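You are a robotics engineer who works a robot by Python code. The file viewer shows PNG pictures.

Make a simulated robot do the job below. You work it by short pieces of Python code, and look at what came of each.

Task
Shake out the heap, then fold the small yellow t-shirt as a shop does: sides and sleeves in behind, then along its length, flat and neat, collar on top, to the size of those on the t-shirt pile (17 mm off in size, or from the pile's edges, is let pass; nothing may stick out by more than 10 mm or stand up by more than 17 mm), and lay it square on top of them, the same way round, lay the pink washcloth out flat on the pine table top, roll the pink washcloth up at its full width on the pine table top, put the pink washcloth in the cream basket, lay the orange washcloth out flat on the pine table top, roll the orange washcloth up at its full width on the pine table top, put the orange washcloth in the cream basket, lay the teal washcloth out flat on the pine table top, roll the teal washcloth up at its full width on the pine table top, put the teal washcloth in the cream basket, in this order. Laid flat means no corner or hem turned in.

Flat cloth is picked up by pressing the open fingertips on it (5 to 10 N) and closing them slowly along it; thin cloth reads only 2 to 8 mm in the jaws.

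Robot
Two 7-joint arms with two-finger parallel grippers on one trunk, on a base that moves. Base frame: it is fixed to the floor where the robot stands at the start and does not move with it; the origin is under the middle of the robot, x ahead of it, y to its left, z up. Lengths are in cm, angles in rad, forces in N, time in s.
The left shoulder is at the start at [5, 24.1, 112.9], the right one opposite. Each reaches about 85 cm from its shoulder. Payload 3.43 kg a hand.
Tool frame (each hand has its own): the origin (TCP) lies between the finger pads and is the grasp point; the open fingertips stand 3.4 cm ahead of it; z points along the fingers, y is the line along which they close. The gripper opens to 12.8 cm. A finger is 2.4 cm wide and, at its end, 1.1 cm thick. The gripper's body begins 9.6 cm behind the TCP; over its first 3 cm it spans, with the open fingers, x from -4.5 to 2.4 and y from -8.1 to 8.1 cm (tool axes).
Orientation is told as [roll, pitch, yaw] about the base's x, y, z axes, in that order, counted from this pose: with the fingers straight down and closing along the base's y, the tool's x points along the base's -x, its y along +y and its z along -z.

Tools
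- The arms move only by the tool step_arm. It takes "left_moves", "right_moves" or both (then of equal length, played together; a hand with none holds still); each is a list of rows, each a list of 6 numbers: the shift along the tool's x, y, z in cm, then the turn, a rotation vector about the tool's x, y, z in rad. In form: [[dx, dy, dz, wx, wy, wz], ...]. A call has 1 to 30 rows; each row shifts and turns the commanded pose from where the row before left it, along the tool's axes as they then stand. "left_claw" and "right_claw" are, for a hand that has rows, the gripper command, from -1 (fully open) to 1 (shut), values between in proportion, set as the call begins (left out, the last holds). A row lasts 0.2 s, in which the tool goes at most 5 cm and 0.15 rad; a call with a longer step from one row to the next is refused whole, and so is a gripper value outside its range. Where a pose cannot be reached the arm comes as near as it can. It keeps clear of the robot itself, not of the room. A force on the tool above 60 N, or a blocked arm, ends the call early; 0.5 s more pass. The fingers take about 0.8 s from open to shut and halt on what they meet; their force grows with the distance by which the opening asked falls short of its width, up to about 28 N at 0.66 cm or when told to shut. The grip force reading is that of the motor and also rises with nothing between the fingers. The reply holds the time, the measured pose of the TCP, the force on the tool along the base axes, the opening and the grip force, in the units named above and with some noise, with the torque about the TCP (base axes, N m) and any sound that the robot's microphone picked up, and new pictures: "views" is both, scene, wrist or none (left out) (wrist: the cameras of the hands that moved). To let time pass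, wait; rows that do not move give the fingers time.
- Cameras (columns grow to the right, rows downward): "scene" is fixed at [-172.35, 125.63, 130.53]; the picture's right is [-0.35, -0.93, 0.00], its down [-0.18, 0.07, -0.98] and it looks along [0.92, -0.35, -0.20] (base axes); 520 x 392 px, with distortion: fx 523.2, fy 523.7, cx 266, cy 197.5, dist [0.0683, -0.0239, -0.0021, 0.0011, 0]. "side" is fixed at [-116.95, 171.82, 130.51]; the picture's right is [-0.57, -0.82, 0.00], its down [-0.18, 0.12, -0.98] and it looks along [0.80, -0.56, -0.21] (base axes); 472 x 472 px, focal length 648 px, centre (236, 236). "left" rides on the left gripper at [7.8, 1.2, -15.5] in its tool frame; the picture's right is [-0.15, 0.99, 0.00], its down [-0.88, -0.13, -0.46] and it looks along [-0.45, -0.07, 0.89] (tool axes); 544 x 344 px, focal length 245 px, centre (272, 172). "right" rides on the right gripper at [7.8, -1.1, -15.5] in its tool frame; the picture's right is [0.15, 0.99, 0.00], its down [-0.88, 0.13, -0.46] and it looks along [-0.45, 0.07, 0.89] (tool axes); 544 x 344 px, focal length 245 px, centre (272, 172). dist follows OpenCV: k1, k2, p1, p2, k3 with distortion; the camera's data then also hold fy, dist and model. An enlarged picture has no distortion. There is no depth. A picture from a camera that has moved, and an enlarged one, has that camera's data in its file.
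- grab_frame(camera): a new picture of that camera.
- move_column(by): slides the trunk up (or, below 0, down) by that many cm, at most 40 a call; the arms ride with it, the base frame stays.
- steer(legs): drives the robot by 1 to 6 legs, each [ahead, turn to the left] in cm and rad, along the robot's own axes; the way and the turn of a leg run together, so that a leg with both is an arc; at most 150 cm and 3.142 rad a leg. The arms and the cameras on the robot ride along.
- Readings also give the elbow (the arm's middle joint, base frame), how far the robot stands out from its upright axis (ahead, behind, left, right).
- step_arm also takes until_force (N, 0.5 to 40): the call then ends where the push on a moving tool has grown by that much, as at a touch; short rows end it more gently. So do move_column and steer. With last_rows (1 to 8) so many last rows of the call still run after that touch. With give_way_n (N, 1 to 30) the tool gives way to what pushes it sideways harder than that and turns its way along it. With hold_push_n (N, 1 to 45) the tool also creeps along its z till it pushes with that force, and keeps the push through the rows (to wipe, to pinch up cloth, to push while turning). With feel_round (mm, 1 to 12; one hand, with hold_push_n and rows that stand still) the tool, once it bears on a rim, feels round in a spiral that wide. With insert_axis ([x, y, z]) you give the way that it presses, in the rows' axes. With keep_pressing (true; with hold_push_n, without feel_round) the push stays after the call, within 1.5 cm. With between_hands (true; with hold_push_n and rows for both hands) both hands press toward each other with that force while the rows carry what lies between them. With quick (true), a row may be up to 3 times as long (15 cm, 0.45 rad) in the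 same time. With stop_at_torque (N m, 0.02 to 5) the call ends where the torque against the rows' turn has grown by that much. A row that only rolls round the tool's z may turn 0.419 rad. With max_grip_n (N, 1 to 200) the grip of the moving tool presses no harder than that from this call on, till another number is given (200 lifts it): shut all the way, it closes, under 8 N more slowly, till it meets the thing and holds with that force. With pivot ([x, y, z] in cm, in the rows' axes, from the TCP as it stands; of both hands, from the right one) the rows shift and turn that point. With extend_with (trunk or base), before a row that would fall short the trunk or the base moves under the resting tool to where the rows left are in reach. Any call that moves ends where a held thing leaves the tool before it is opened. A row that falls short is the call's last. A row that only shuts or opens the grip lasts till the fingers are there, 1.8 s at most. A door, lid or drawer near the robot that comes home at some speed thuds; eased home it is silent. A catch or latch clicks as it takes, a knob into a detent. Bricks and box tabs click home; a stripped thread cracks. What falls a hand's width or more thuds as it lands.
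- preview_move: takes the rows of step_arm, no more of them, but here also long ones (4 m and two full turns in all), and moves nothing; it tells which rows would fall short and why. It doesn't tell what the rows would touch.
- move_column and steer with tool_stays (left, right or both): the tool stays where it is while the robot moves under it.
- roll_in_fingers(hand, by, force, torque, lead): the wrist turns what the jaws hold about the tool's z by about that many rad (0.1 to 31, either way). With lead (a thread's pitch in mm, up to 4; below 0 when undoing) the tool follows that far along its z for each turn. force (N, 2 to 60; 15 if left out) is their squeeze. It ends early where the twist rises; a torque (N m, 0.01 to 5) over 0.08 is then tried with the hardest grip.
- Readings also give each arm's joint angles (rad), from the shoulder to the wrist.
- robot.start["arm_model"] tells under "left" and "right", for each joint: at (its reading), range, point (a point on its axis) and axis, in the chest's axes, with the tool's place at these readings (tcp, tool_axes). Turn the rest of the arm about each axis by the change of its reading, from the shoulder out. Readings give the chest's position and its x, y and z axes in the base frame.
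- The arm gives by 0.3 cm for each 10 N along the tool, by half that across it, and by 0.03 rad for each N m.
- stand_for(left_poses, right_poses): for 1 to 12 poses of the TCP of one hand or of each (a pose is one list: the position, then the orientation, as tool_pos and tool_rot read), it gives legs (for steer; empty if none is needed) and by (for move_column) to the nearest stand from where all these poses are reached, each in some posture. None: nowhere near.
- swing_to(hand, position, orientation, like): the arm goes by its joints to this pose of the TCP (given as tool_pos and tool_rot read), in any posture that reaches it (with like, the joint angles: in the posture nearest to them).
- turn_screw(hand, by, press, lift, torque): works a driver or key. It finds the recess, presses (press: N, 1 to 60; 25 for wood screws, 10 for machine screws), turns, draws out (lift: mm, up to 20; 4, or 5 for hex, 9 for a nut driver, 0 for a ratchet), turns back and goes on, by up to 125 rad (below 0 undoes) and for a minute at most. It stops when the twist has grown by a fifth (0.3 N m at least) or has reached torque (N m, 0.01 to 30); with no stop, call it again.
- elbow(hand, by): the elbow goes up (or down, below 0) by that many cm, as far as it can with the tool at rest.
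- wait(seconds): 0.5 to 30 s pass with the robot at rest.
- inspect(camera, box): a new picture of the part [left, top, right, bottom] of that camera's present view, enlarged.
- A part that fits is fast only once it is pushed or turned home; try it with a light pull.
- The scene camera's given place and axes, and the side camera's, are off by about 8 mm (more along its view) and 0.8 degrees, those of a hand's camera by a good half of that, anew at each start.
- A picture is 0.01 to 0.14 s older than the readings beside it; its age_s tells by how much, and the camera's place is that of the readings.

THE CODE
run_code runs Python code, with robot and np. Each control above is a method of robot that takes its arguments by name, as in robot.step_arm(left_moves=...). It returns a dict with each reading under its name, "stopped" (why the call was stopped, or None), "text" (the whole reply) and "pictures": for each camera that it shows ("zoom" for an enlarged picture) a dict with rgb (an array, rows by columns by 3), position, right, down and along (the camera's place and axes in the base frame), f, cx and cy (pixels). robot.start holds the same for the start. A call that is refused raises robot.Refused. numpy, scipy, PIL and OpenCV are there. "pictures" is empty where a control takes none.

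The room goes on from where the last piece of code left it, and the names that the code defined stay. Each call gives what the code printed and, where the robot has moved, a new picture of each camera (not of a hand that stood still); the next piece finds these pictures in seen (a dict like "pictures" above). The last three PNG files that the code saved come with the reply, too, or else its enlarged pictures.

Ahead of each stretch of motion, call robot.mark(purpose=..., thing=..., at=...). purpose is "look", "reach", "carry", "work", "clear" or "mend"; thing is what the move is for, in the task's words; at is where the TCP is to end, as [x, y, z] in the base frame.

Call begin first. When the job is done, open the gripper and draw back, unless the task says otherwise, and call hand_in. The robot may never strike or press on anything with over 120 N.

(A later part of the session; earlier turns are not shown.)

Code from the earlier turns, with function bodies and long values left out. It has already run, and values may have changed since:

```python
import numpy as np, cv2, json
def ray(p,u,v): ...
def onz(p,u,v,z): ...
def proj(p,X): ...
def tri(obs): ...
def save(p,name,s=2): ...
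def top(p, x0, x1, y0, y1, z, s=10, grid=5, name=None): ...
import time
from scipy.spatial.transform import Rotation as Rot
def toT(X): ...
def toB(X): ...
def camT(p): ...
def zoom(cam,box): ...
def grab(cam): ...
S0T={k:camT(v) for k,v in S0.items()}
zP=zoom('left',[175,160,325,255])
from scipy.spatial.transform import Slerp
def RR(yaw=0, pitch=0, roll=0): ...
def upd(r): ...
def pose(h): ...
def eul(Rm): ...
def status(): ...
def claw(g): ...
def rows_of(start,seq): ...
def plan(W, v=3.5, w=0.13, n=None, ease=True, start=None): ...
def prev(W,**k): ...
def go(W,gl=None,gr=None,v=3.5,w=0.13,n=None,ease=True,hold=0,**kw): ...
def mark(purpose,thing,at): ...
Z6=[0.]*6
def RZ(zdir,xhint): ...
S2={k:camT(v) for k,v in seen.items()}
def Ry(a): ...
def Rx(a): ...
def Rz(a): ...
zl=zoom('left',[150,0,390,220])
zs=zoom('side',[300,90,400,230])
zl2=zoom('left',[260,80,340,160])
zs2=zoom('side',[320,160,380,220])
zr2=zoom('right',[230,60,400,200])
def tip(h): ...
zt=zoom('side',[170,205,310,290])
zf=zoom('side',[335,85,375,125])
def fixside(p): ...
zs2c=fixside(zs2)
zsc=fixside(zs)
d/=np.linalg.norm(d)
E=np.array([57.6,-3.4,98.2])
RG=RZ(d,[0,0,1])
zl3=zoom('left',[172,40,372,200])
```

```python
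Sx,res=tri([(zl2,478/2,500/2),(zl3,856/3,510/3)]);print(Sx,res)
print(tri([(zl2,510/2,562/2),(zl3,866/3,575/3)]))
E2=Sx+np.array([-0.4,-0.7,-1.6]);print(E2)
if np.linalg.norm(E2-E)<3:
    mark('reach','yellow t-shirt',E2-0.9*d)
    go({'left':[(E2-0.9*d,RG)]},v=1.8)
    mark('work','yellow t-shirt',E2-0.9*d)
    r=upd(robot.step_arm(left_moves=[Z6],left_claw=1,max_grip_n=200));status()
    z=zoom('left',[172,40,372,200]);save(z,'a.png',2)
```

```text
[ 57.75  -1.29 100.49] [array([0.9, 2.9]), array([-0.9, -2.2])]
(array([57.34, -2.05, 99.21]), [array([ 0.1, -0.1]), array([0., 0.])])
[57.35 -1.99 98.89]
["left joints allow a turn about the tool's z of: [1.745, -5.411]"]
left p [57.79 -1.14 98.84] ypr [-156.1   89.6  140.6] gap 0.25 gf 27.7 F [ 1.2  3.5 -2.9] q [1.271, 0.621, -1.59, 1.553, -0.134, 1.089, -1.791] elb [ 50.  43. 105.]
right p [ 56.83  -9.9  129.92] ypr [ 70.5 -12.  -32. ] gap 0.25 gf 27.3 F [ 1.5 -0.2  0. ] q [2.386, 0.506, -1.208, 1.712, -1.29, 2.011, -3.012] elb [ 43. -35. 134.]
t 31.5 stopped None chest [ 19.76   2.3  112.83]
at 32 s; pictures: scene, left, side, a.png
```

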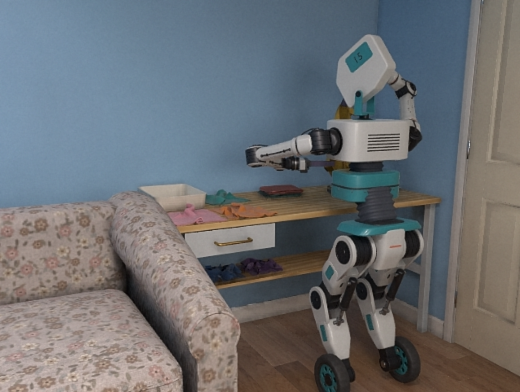

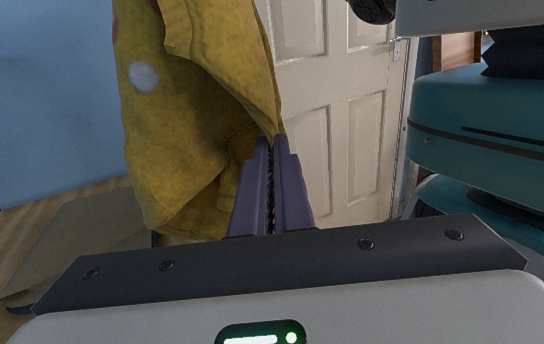

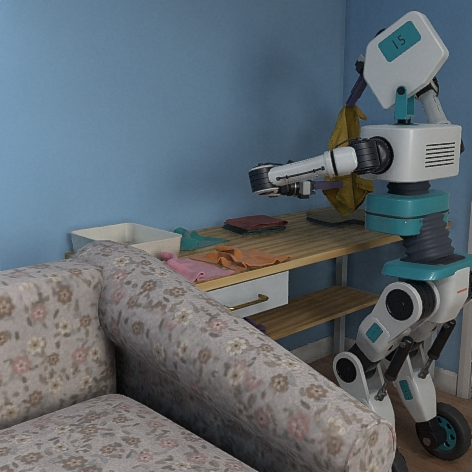

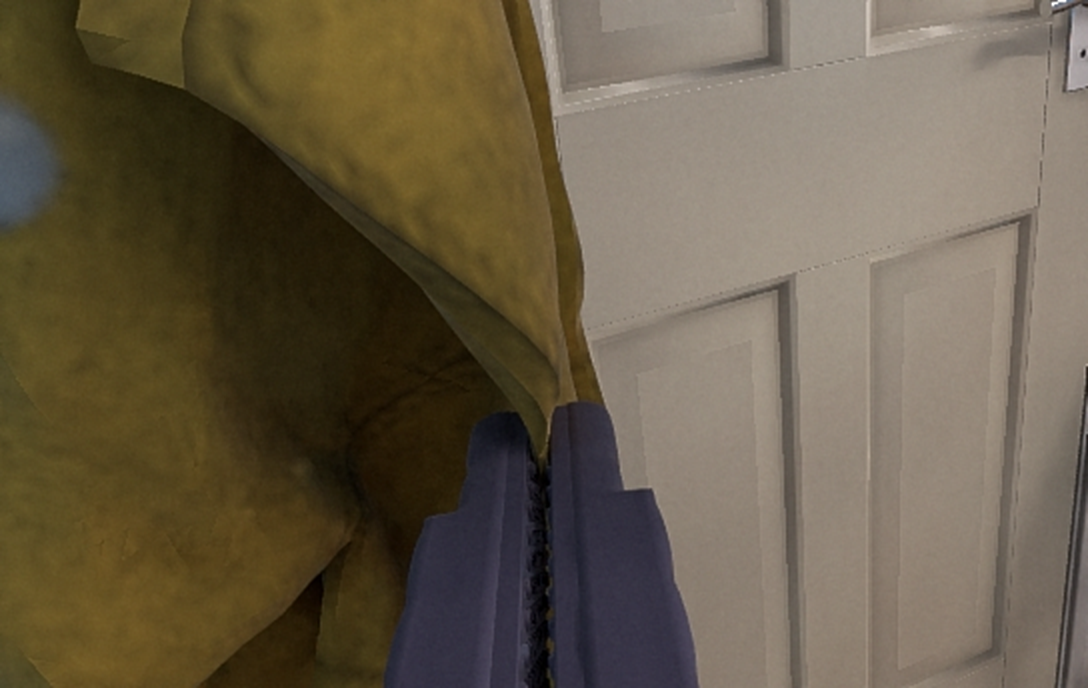

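```python
def T(tp,Rm): return (np.array(tp,float)-3.4*Rm[:,2],Rm)   # pose from fingertip place
def mid(Ra,Rb,f=.5): return Slerp([0,1],Rot.from_matrix([Ra,Rb]))(f).as_matrix()
RLh=Ry(-35)@RR(90);RRh=Ry(-35)@RR(68)
W={'left':[T([57,13,107],mid(pose('left')[1],RLh)),T([57,21,123],RLh)],'right':[T([58,-8.5,125],RRh),T([57,-7,123],RRh)]}
prev(W,v=2.5)
mark('work','yellow t-shirt',W['left'][-1][0])
go(W,v=2.5,hold=2);status()
zs=zoom('side',[250,80,400,230]);save(zs,'a.png',2)
```

```text
17 every row is in reach
["left joints allow a turn about the tool's z of: [2.618, -3.316]", "right joints allow a turn about the tool's z of: [6.109, -0.175]"]
left p [ 54.97  20.95 125.86] ypr [ 90.1   0.  -35.2] gap 0.25 gf 27.6 F [-0.1  0.  -4.2] q [2.726, 0.82, -1.644, 1.988, -1.1, 1.714, -0.382] elb [ 34.  48. 134.]
right p [ 55.09  -6.97 125.8 ] ypr [ 71.6 -12.5 -33. ] gap 0.25 gf 27.5 F [1.2 0.2 0.7] q [2.45, 0.51, -1.325, 1.883, -1.222, 1.847, -2.875] elb [ 42. -35. 135.]
t 36.4 stopped None chest [ 19.78   2.31 112.98]
at 37 s; pictures: scene, right, left, side, a.png
```

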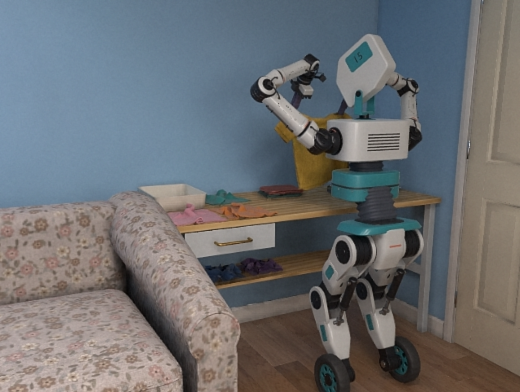

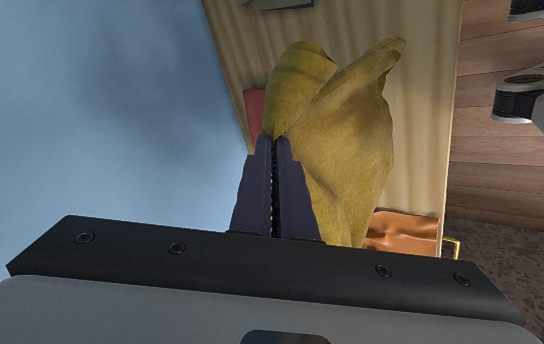

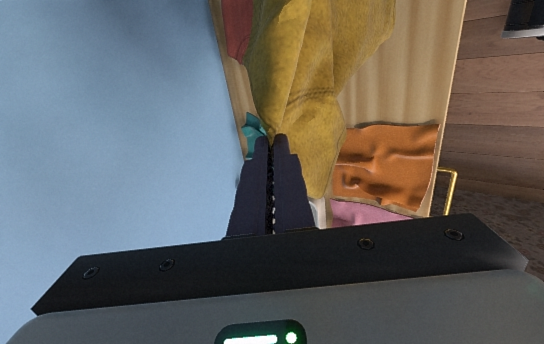

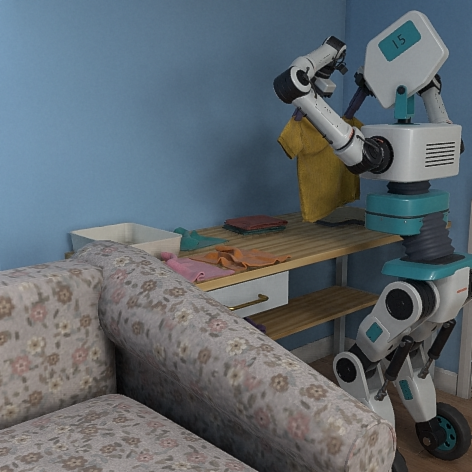

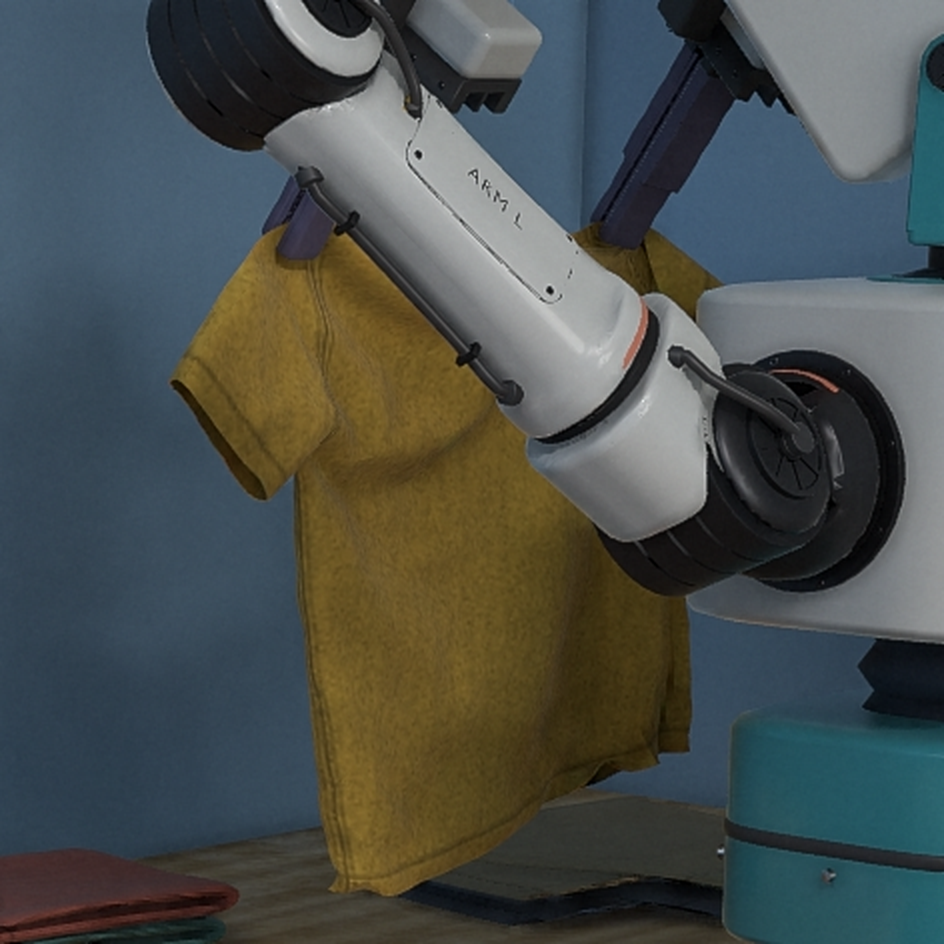

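```python
def onplane(p,u,v,ax,val):
    o,dd=ray(p,u,v);return o+dd*(val-o[ax])/dd[ax]
zsc=fixside(zs)
for nm,uv in dict(hemL=(335,890),hemR=(690,750),cuffT=(172,382),cuffB=(262,498),pit=(297,475),tipL=(290,255)).items(): print(nm,onplane(zsc,uv[0]/2,uv[1]/2,0,57))
offs=[[0,0,5],[0,0,5],[3,0,-1],[3,0,-1],[-1,0,5],[-1,0,5],[3,0,-1],[3,0,-1],[0,0,0],[0,0,0]]
rows={}
for h,sg in [('left',1),('right',-1)]:
    p,Rm=pose(h);rows[h]=rows_of((p,Rm),[(p+np.array(o)+[0,0.4*sg,0],Rm) for o in offs])
mark('work','yellow t-shirt',pose('left')[0])
r=upd(robot.step_arm(left_moves=rows['left'],right_moves=rows['right'],quick=True));status()
time.sleep(2)
zs=zoom('side',[250,80,400,230]);save(zs,'a.png',2)
```

```text
hemL [57.   15.97 87.09]
hemR [ 57.   -16.32  91.63]
cuffT [ 57.    29.68 116.05]
cuffB [ 57.    22.58 109.52]
pit [ 57.    19.82 110.59]
tipL [ 57.    20.71 122.4 ]
left p [ 55.02  21.33 125.81] ypr [ 90.    0.1 -35.1] gap 0.25 gf 28.0 F [ 0.1  1.5 -3.5] q [2.724, 0.833, -1.641, 1.99, -1.103, 1.721, -0.389] elb [ 34.  48. 133.]
right p [ 55.07  -7.39 125.75] ypr [ 71.8 -12.4 -33. ] gap 0.25 gf 28.3 F [2.3 0.6 1. ] q [2.449, 0.522, -1.319, 1.89, -1.22, 1.85, -2.883] elb [ 42. -36. 135.]
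t 39.1 stopped None chest [ 19.82   2.29 112.94]
at 41 s; pictures: scene, right, left, side, a.png
```

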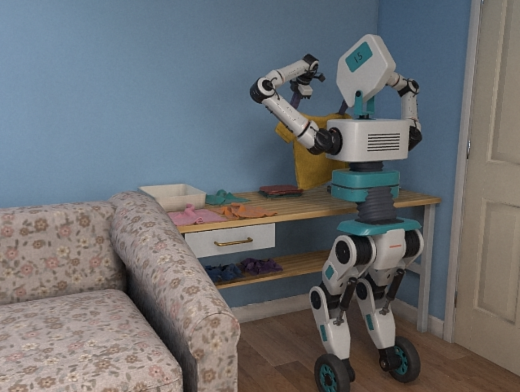

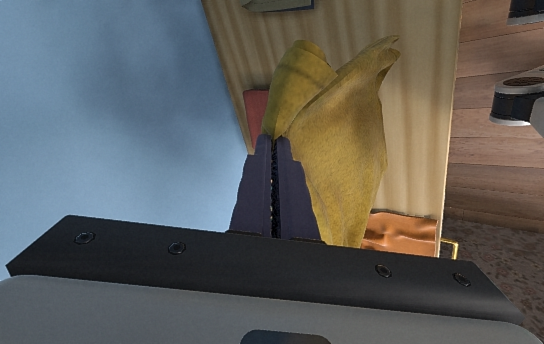

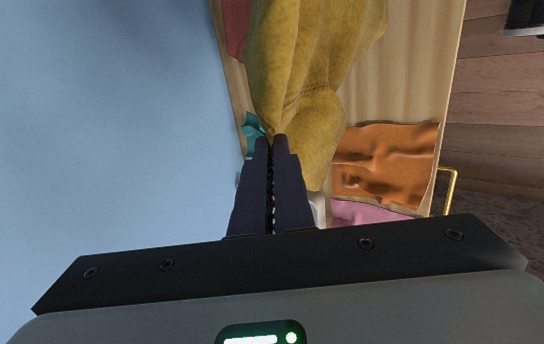

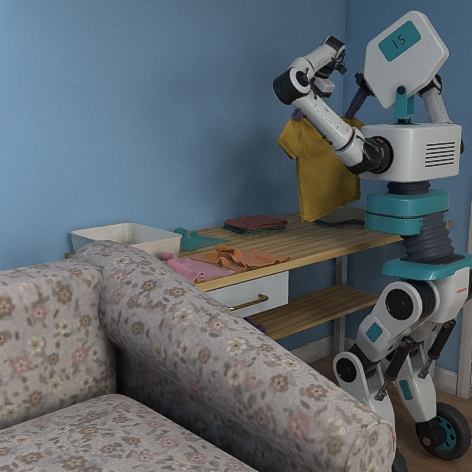

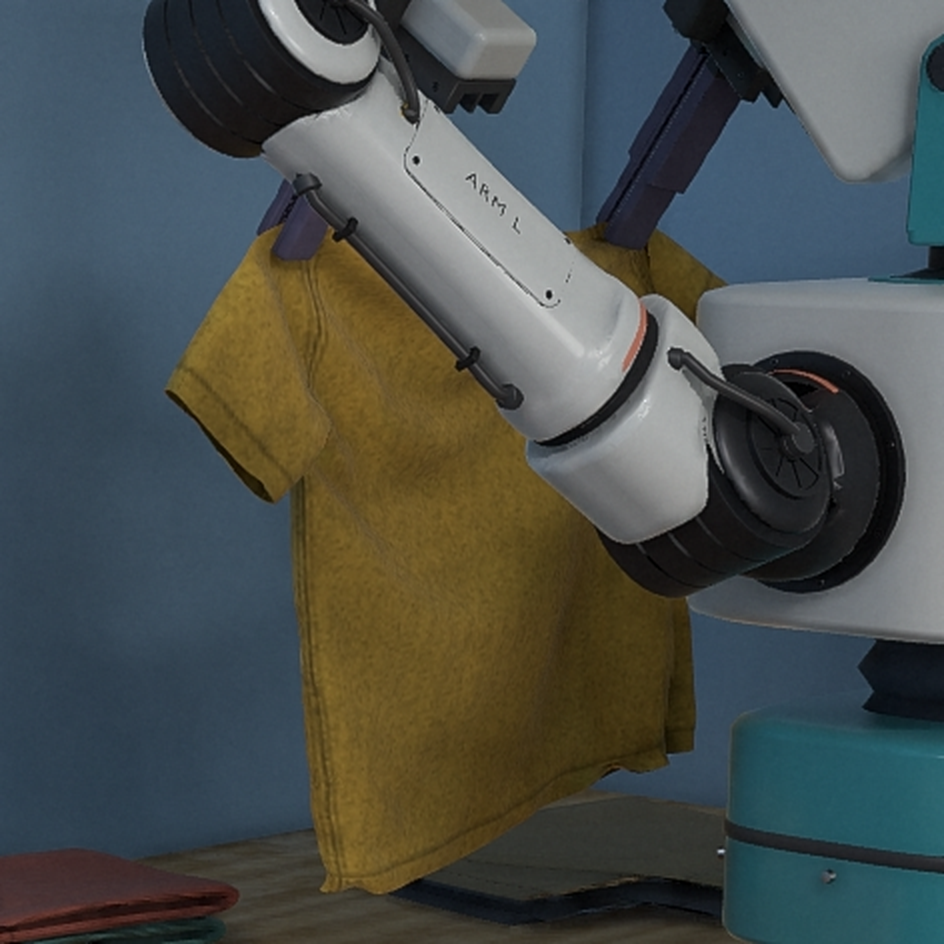

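```python
print('chest corner',tri([(S2['left'],396,108),(zl,(444-150)*0+ (1466)/3,5/3)]))
vl,vr=23.0,-5.8
def both(u,z,tilt,yr=66,vs=0): return T([u,vl+vs,z],Ry(-tilt)@RR(90)),T([u,vr+vs,z],Ry(-tilt)@RR(yr))
pts=[both(48,116,15,55),both(44,108,5,55),both(44,98,5,60),both(51,89,5,62),both(66,84,3,62),both(78,79.8,0,62)]
W={'left':[p[0] for p in pts],'right':[p[1] for p in pts]}
prev(W,v=3)
```

```text
chest corner (array([ 47.62,  12.75, 112.86]), [array([-32.2,   0.7]), array([ 92.8, -16.9])])
25 left hand would fall short: row 10, 11, 12 (row 10: joint 4 at its end (1 is at the shoulder); short by 1.1 cm and 0.0 rad; another posture of the arm reaches the last pose; with extend_with the robot looks for a place from which the rows are in reach)
right hand would fall short: row 21, 22, 23, 24, 25 (row 21: joint 7 at its end (1 is at the shoulder); short by 1.9 cm and 0.0 rad; another posture of the arm reaches the last pose; with extend_with the robot looks for a place from which the rows are in reach)
at 43 s; pictures: scene, side
```

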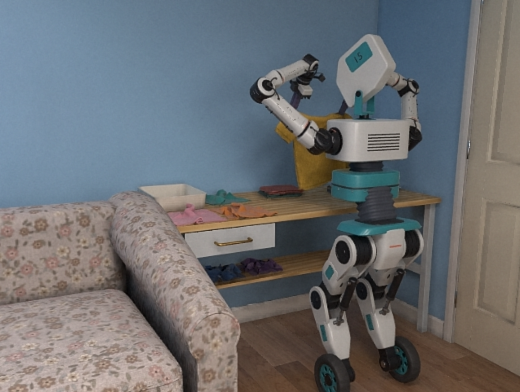

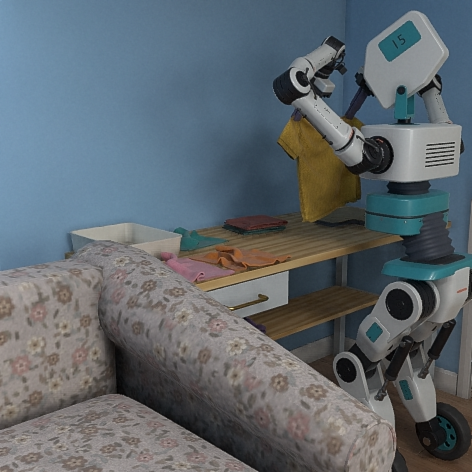

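```python
def both(u,z,tilt,yr=66,yl=90): return T([u,vl,z],Ry(-tilt)@RR(yl)),T([u,vr,z],Ry(-tilt)@RR(yr))
for ye in [45,40,35]:
    pts=[both(48,116,12,55),both(44,109,0,55),both(44,99,-6,60),both(51,89,0,62),both(66,84,0,52),both(78,79.8,0,ye,95)]
    W={'left':[p[0] for p in pts],'right':[p[1] for p in pts]}
    prev(W,v=3)
```

```text
25 right hand would fall short: row 23, 24, 25 (row 23: joint 7 at its end (1 is at the shoulder); short by 0.9 cm and 0.0 rad; another posture of the arm reaches the last pose; with extend_with the robot looks for a place from which the rows are in reach)
25 right hand would fall short: row 24, 25 (row 24: joint 7 at its end (1 is at the shoulder); short by 0.5 cm and 0.0 rad; another posture of the arm reaches the last pose; with extend_with the robot looks for a place from which the rows are in reach)
25 every row is in reach
at 43 s; pictures: scene, side
```

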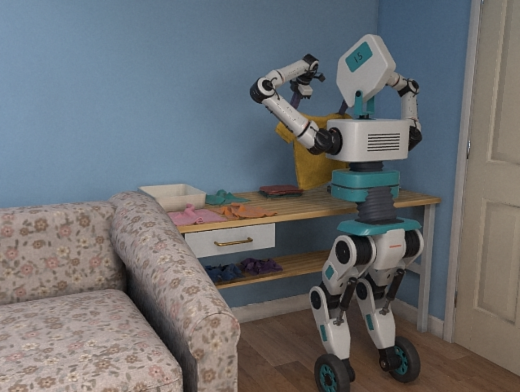

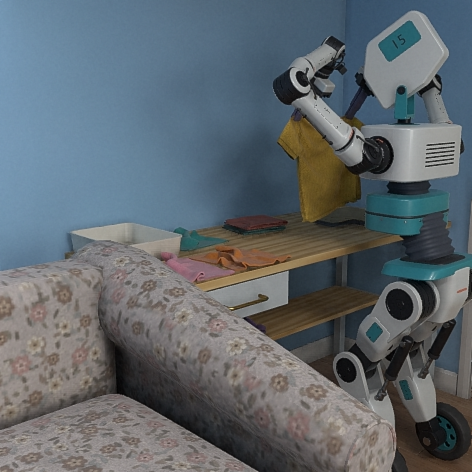

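```python
mark('carry','yellow t-shirt',W['left'][-1][0])
go({h:W[h][:3] for h in W},v=2.5);status()
zs=zoom('side',[270,130,420,280]);save(zs,'a.png',2)
```

```text
["left joints allow a turn about the tool's z of: [2.967, -3.491]", "right joints allow a turn about the tool's z of: [6.283, -0.698]"]
left p [ 44.28  23.07 102.38] ypr [90.2  0.   5.8] gap 0.25 gf 27.8 F [-1.4 -0.9 -0.5] q [2.386, 1.014, -1.878, 2.409, -0.901, 1.566, -0.251] elb [ 38.  52. 126.]
right p [ 44.34  -5.84 102.37] ypr [60.3  2.9  5.2] gap 0.25 gf 27.8 F [ 1.7 -0.5  1.3] q [2.051, 0.531, -1.525, 2.244, -0.963, 1.522, -2.482] elb [ 49. -36. 126.]
t 45.5 stopped None chest [ 19.76   2.3  113.  ]
at 46 s; pictures: scene, right, left, side, a.png
```

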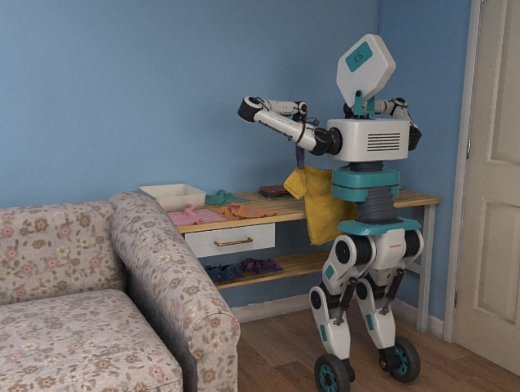

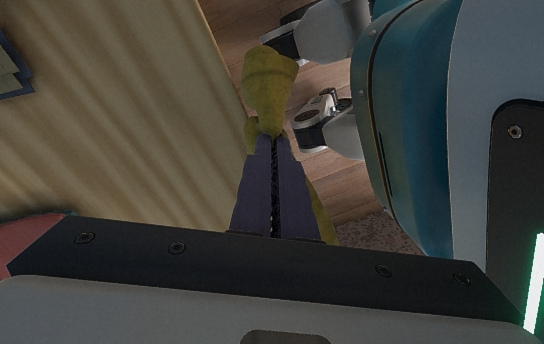

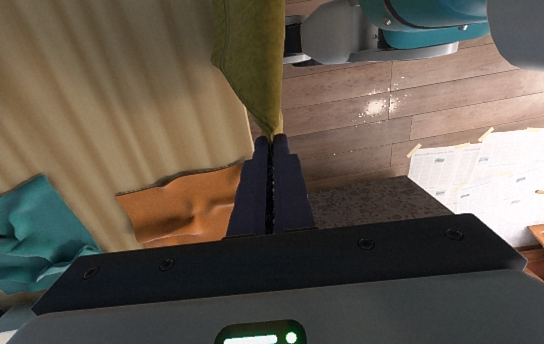

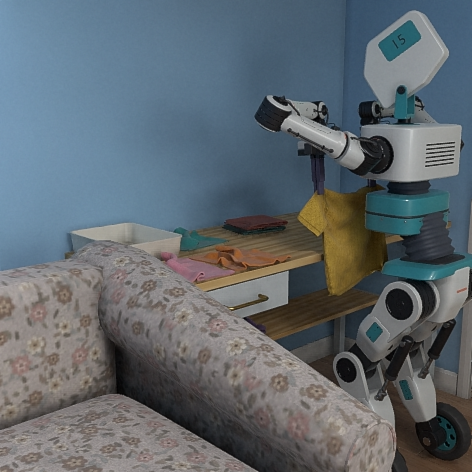

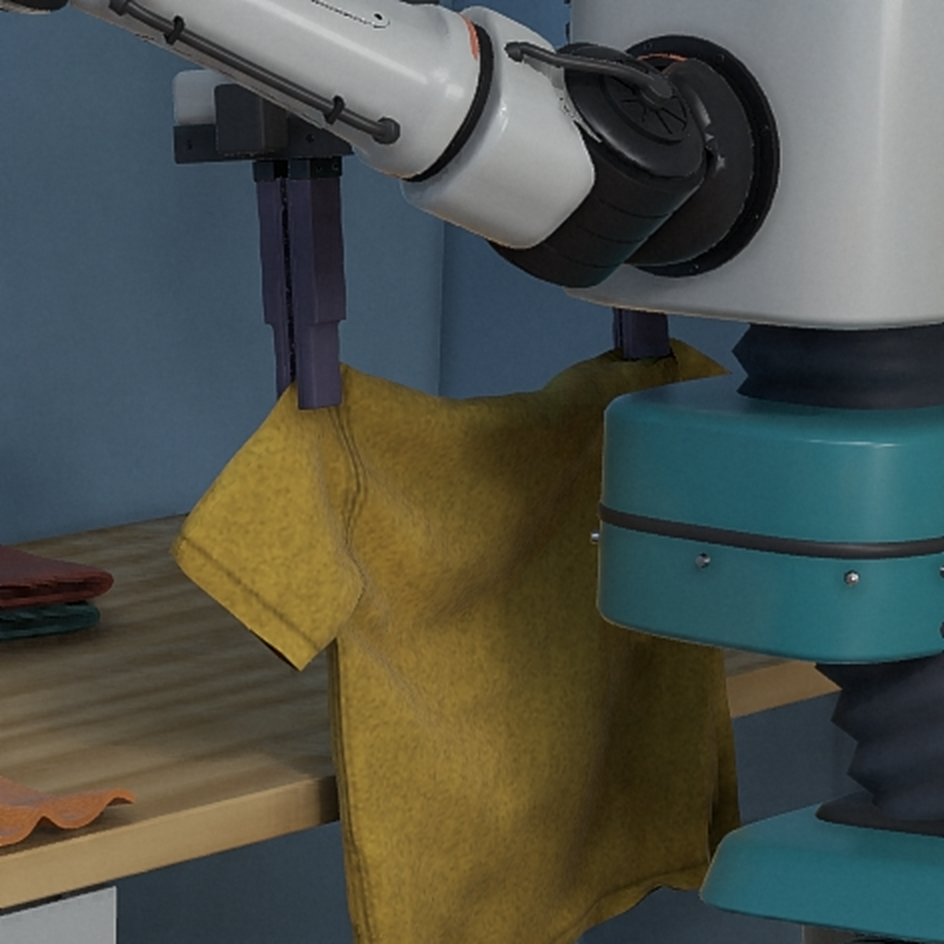

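```python
pts=[both(51,91,0,62),both(65,87,0,52),both(77,85.5,0,36,95)]
W={'left':[p[0] for p in pts],'right':[p[1] for p in pts]}
prev(W,v=2.2)
go(W,v=2.2);status()
zs=zoom('side',[230,170,390,270]);save(zs,'a.png',2)
```

```text
19 every row is in reach
["left joints allow a turn about the tool's z of: [2.094, -4.014]", "right joints allow a turn about the tool's z of: [6.109, 0.0]"]
left p [76.96 22.87 88.85] ypr [94.7 -0.1  0. ] gap 0.25 gf 28.1 F [-0.5  0.9 -0.3] q [1.808, 0.478, -2.023, 1.215, -1.246, 1.337, -0.84] elb [ 53.  39. 119.]
right p [77.02 -5.89 89.  ] ypr [35.9  0.   0.2] gap 0.25 gf 28.0 F [-0.8 -0.1  0.1] q [1.682, 0.213, -1.801, 1.059, -1.37, 1.445, -2.948] elb [ 55. -26. 116.]
t 50.5 stopped None chest [ 19.74   2.29 112.98]
at 51 s; pictures: scene, right, left, side, a.png
```

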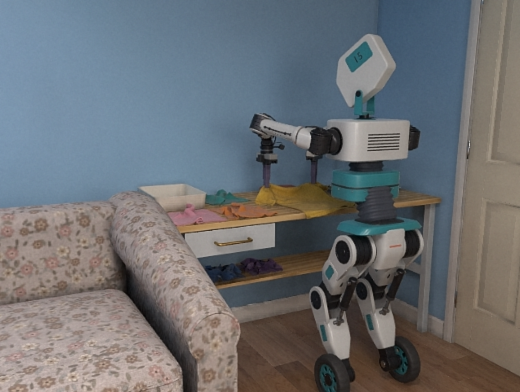

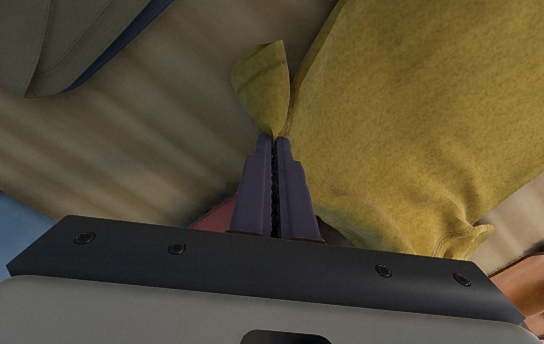

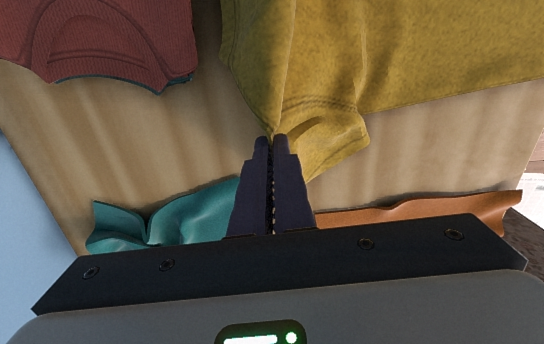

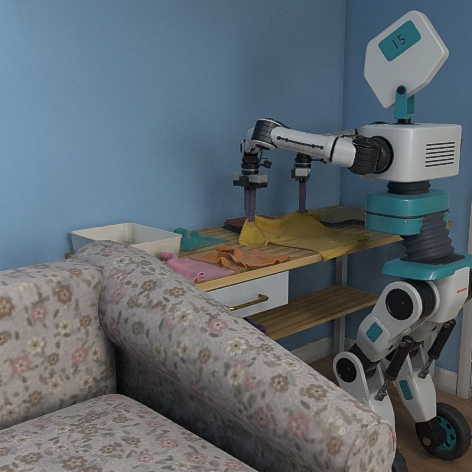

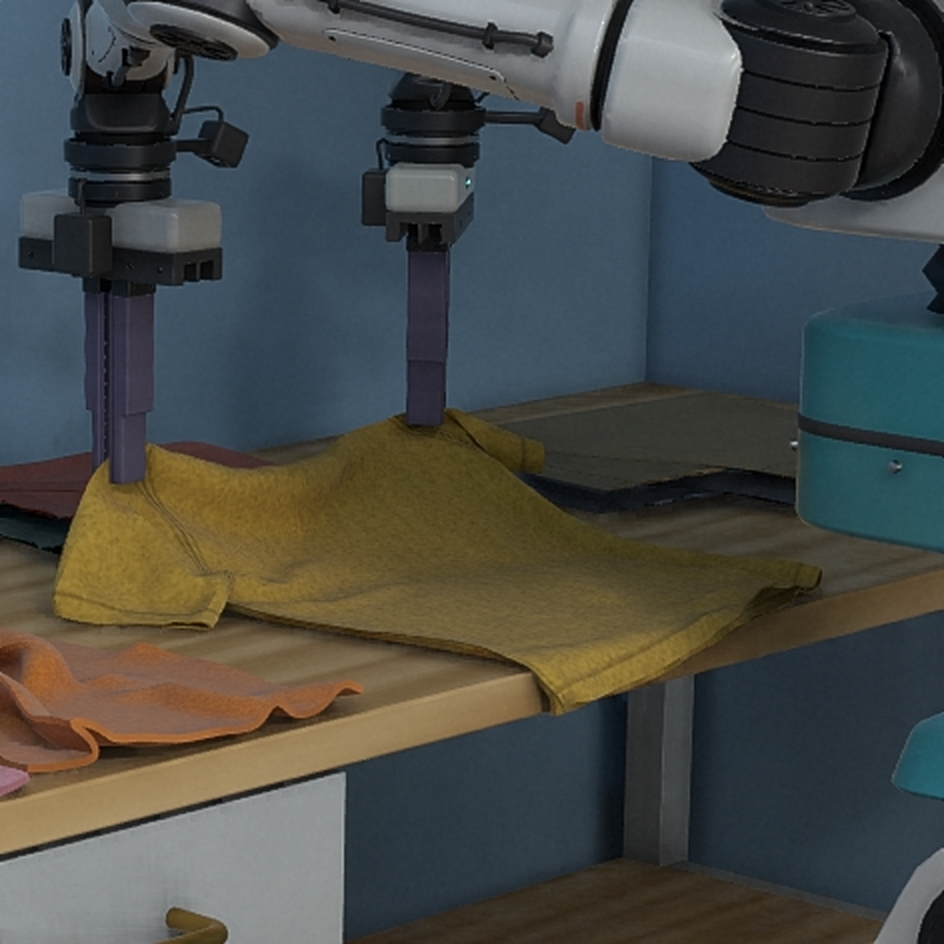

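```python
S3={k:camT(v) for k,v in seen.items()}
zl=zoom('left',[120,0,380,165]);save(zl,'a.png',3)
zq=zoom('left',[0,0,210,133]);save(zq,'b.png',3)
zr=zoom('right',[200,20,520,270]);save(zr,'c.png',3)
```

```text
at 51 s; pictures: a.png, b.png, c.png
```

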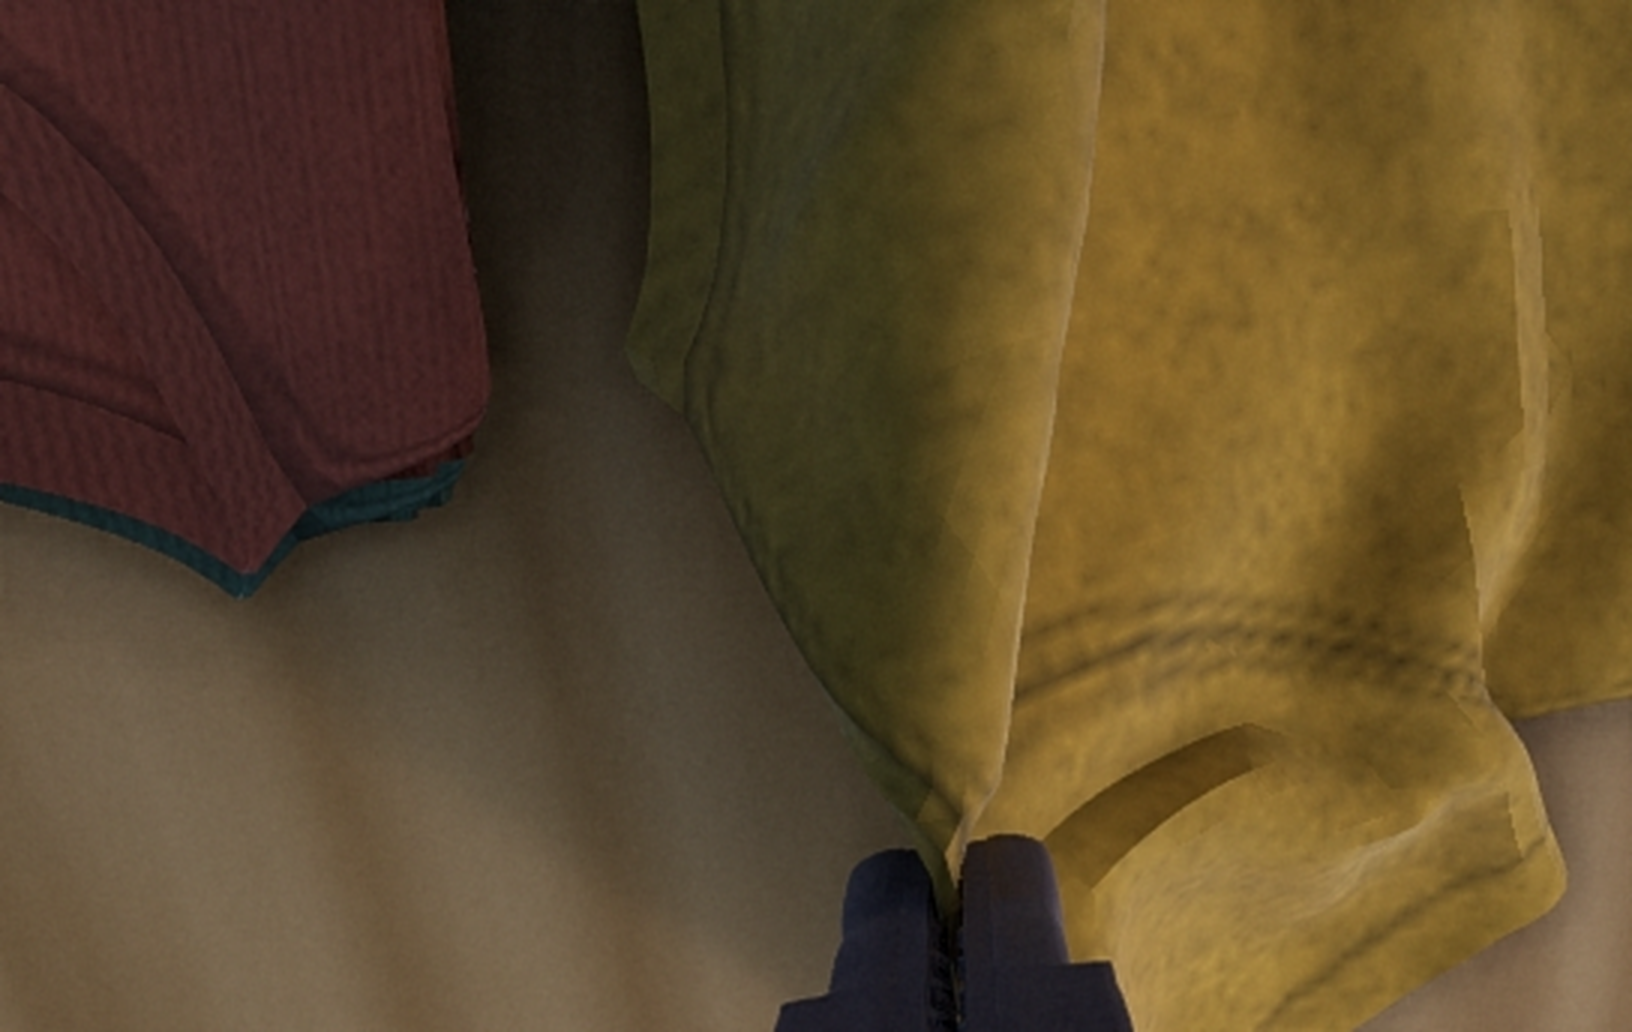

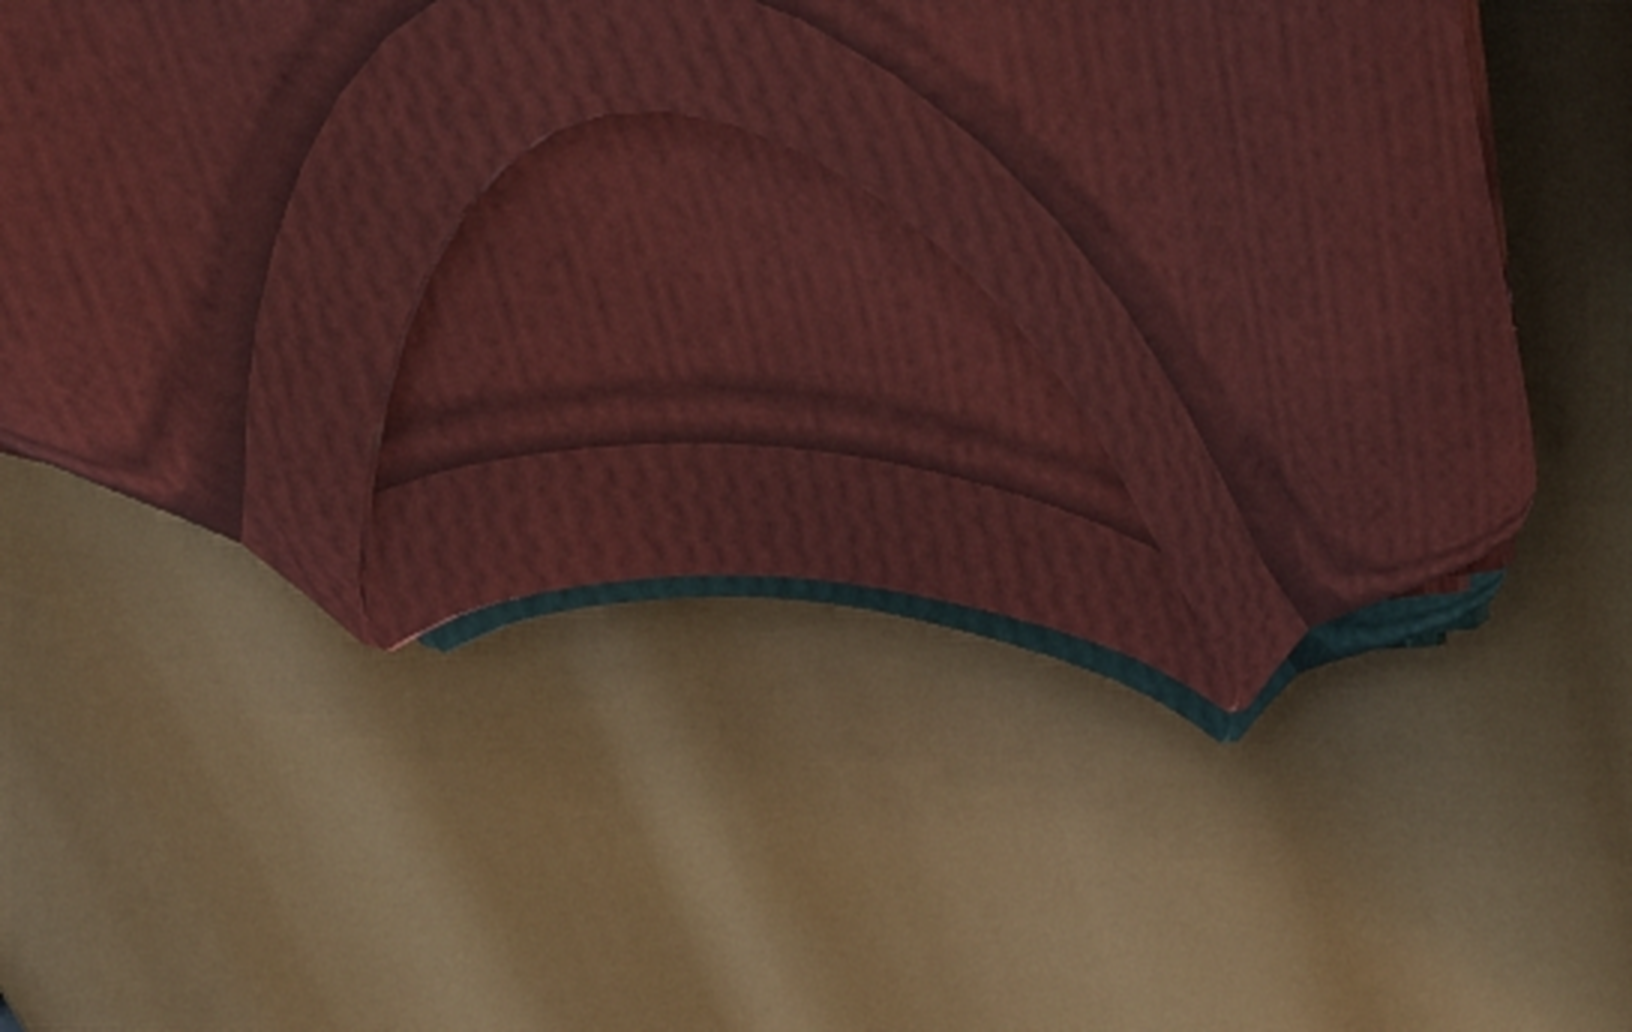

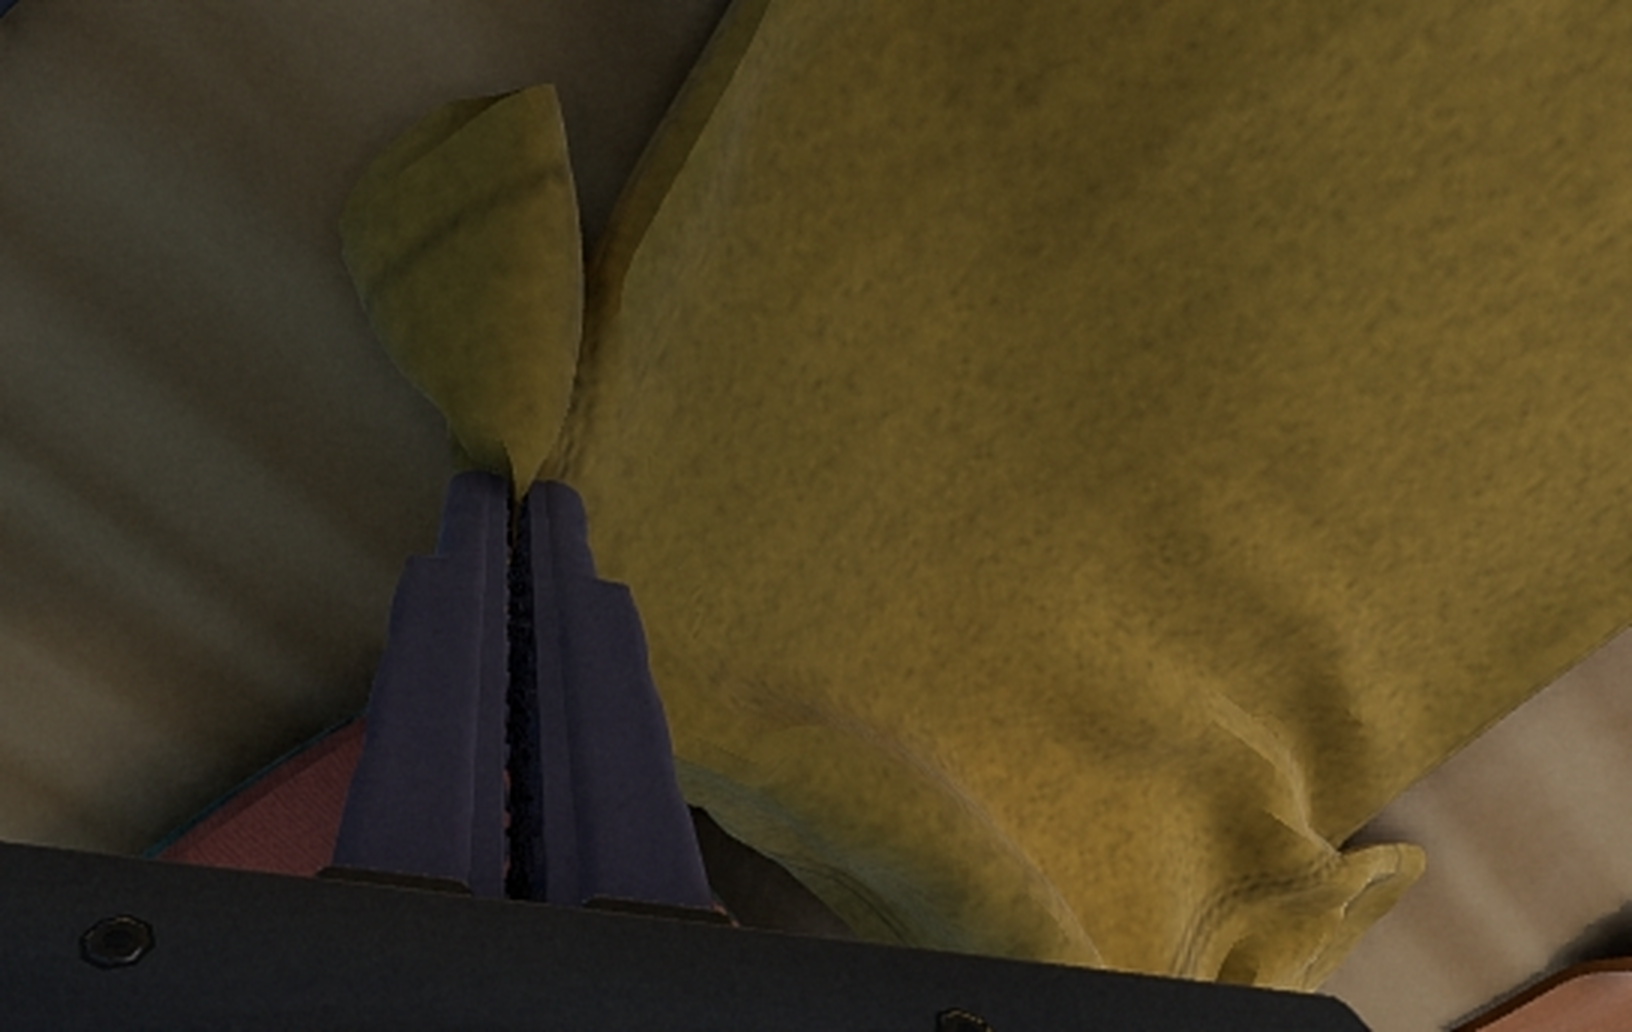

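```python
A,res=tri([(zP,1410/3,393/3),(zq,1235/3,712/3)]);print('red peak',A,res)
print('teal peak',tri([(zP,1438/3,378/3),(zq,1230/3,743/3)]))
print('red collar/shoulder',tri([(zP,1350/3,347/3),(zq,1307/3,628/3)]))
print('teal corner',tri([(zP,1353/3,207/3),(zq,1490/3,625/3)]))
print('red corner',tri([(zP,1270/3,219/3),(zq,1530/3,510/3)]))
print('far peak',onz(zq,378/3,648/3,A[2]),onz(zq,243/3,540/3,A[2]))
print('yellow collar peak',[onz(zl,625/3,350/3,z) for z in (81,82,83,84)])
top(zP,78,102,-10,22,A[2]+0.5,s=35,name='a.png',grid=2);
```

```text
red peak [88.15 18.58 78.61] [array([-2.1, -0.5]), array([-0.5,  3.1])]
teal peak (array([89.35, 19.29, 76.39]), [array([-2. , -0.6]), array([-0.5,  2.9])])
red collar/shoulder (array([86.78, 17.57, 78.98]), [array([-1.9, -0.2]), array([-0.1,  2.9])])
teal corner (array([85.22, 17.96, 76.63]), [array([-2.7, -0.3]), array([-0.1,  3.8])])
red corner (array([83.43, 16.38, 79.89]), [array([-2.5,  0. ]), array([0.2, 3.9])])
far peak [98.88 17.   78.61] [99.96 15.64 78.61]
yellow collar peak [array([81.02, 15.55, 81.  ]), array([80.83, 15.53, 82.  ]), array([80.63, 15.52, 83.  ]), array([80.44, 15.5 , 84.  ])]
at 51 s; pictures: a.png
```

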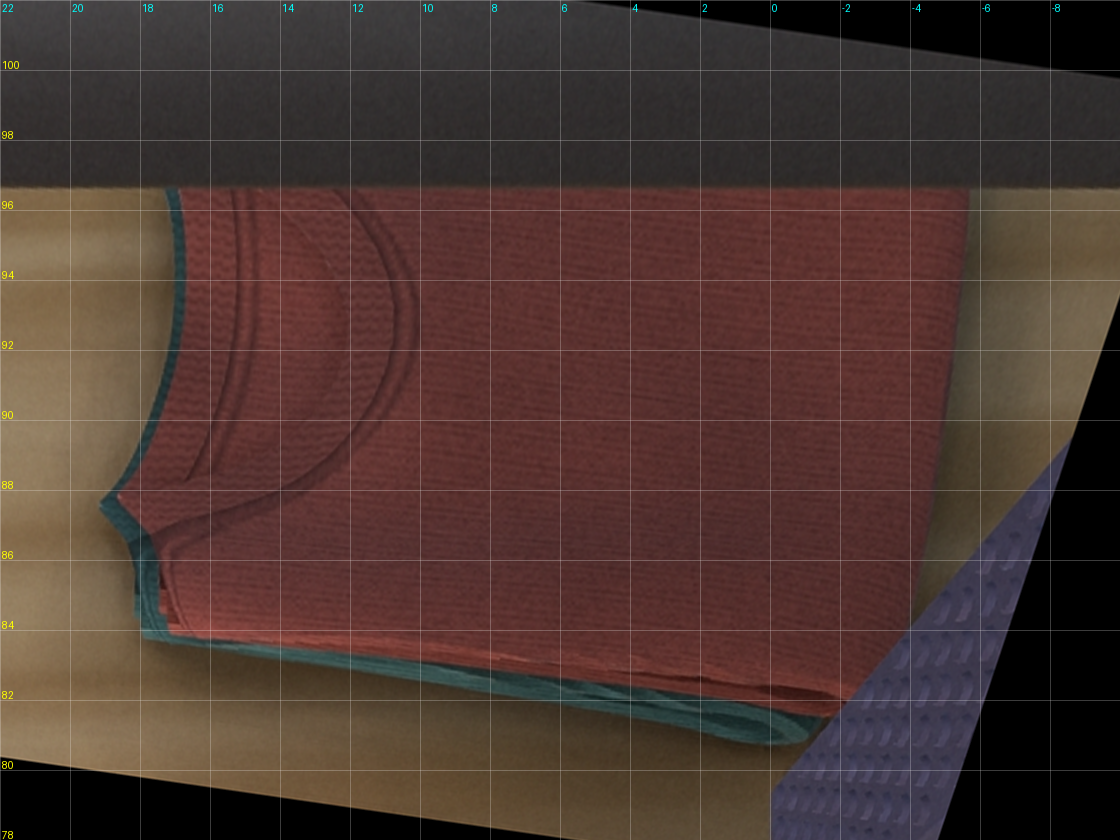

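```python
p=both(77,79.6,0,36,100)
go({'left':[p[0]],'right':[p[1]]},v=1.2);status()
zs=zoom('side',[230,170,390,270]);save(zs,'a.png',2)
```

```text
["left joints allow a turn about the tool's z of: [2.269, -3.84]", "right joints allow a turn about the tool's z of: [6.109, 0.0]"]
left p [77.08 23.01 83.01] ypr [100.   -0.1   0.2] gap 0.25 gf 28.1 F [ 0.4  0.5 -0.7] q [1.705, 0.459, -2.047, 1.18, -1.286, 1.243, -0.754] elb [ 53.  39. 116.]
right p [77.1  -5.81 82.96] ypr [36.  -0.1 -0.2] gap 0.25 gf 27.9 F [ 0.  -1.5  1.5] q [1.583, 0.194, -1.838, 1.035, -1.428, 1.349, -2.948] elb [ 56. -26. 113.]
t 52.9 stopped None chest [ 19.76   2.3  112.98]
at 53 s; pictures: scene, right, left, side, a.png
```

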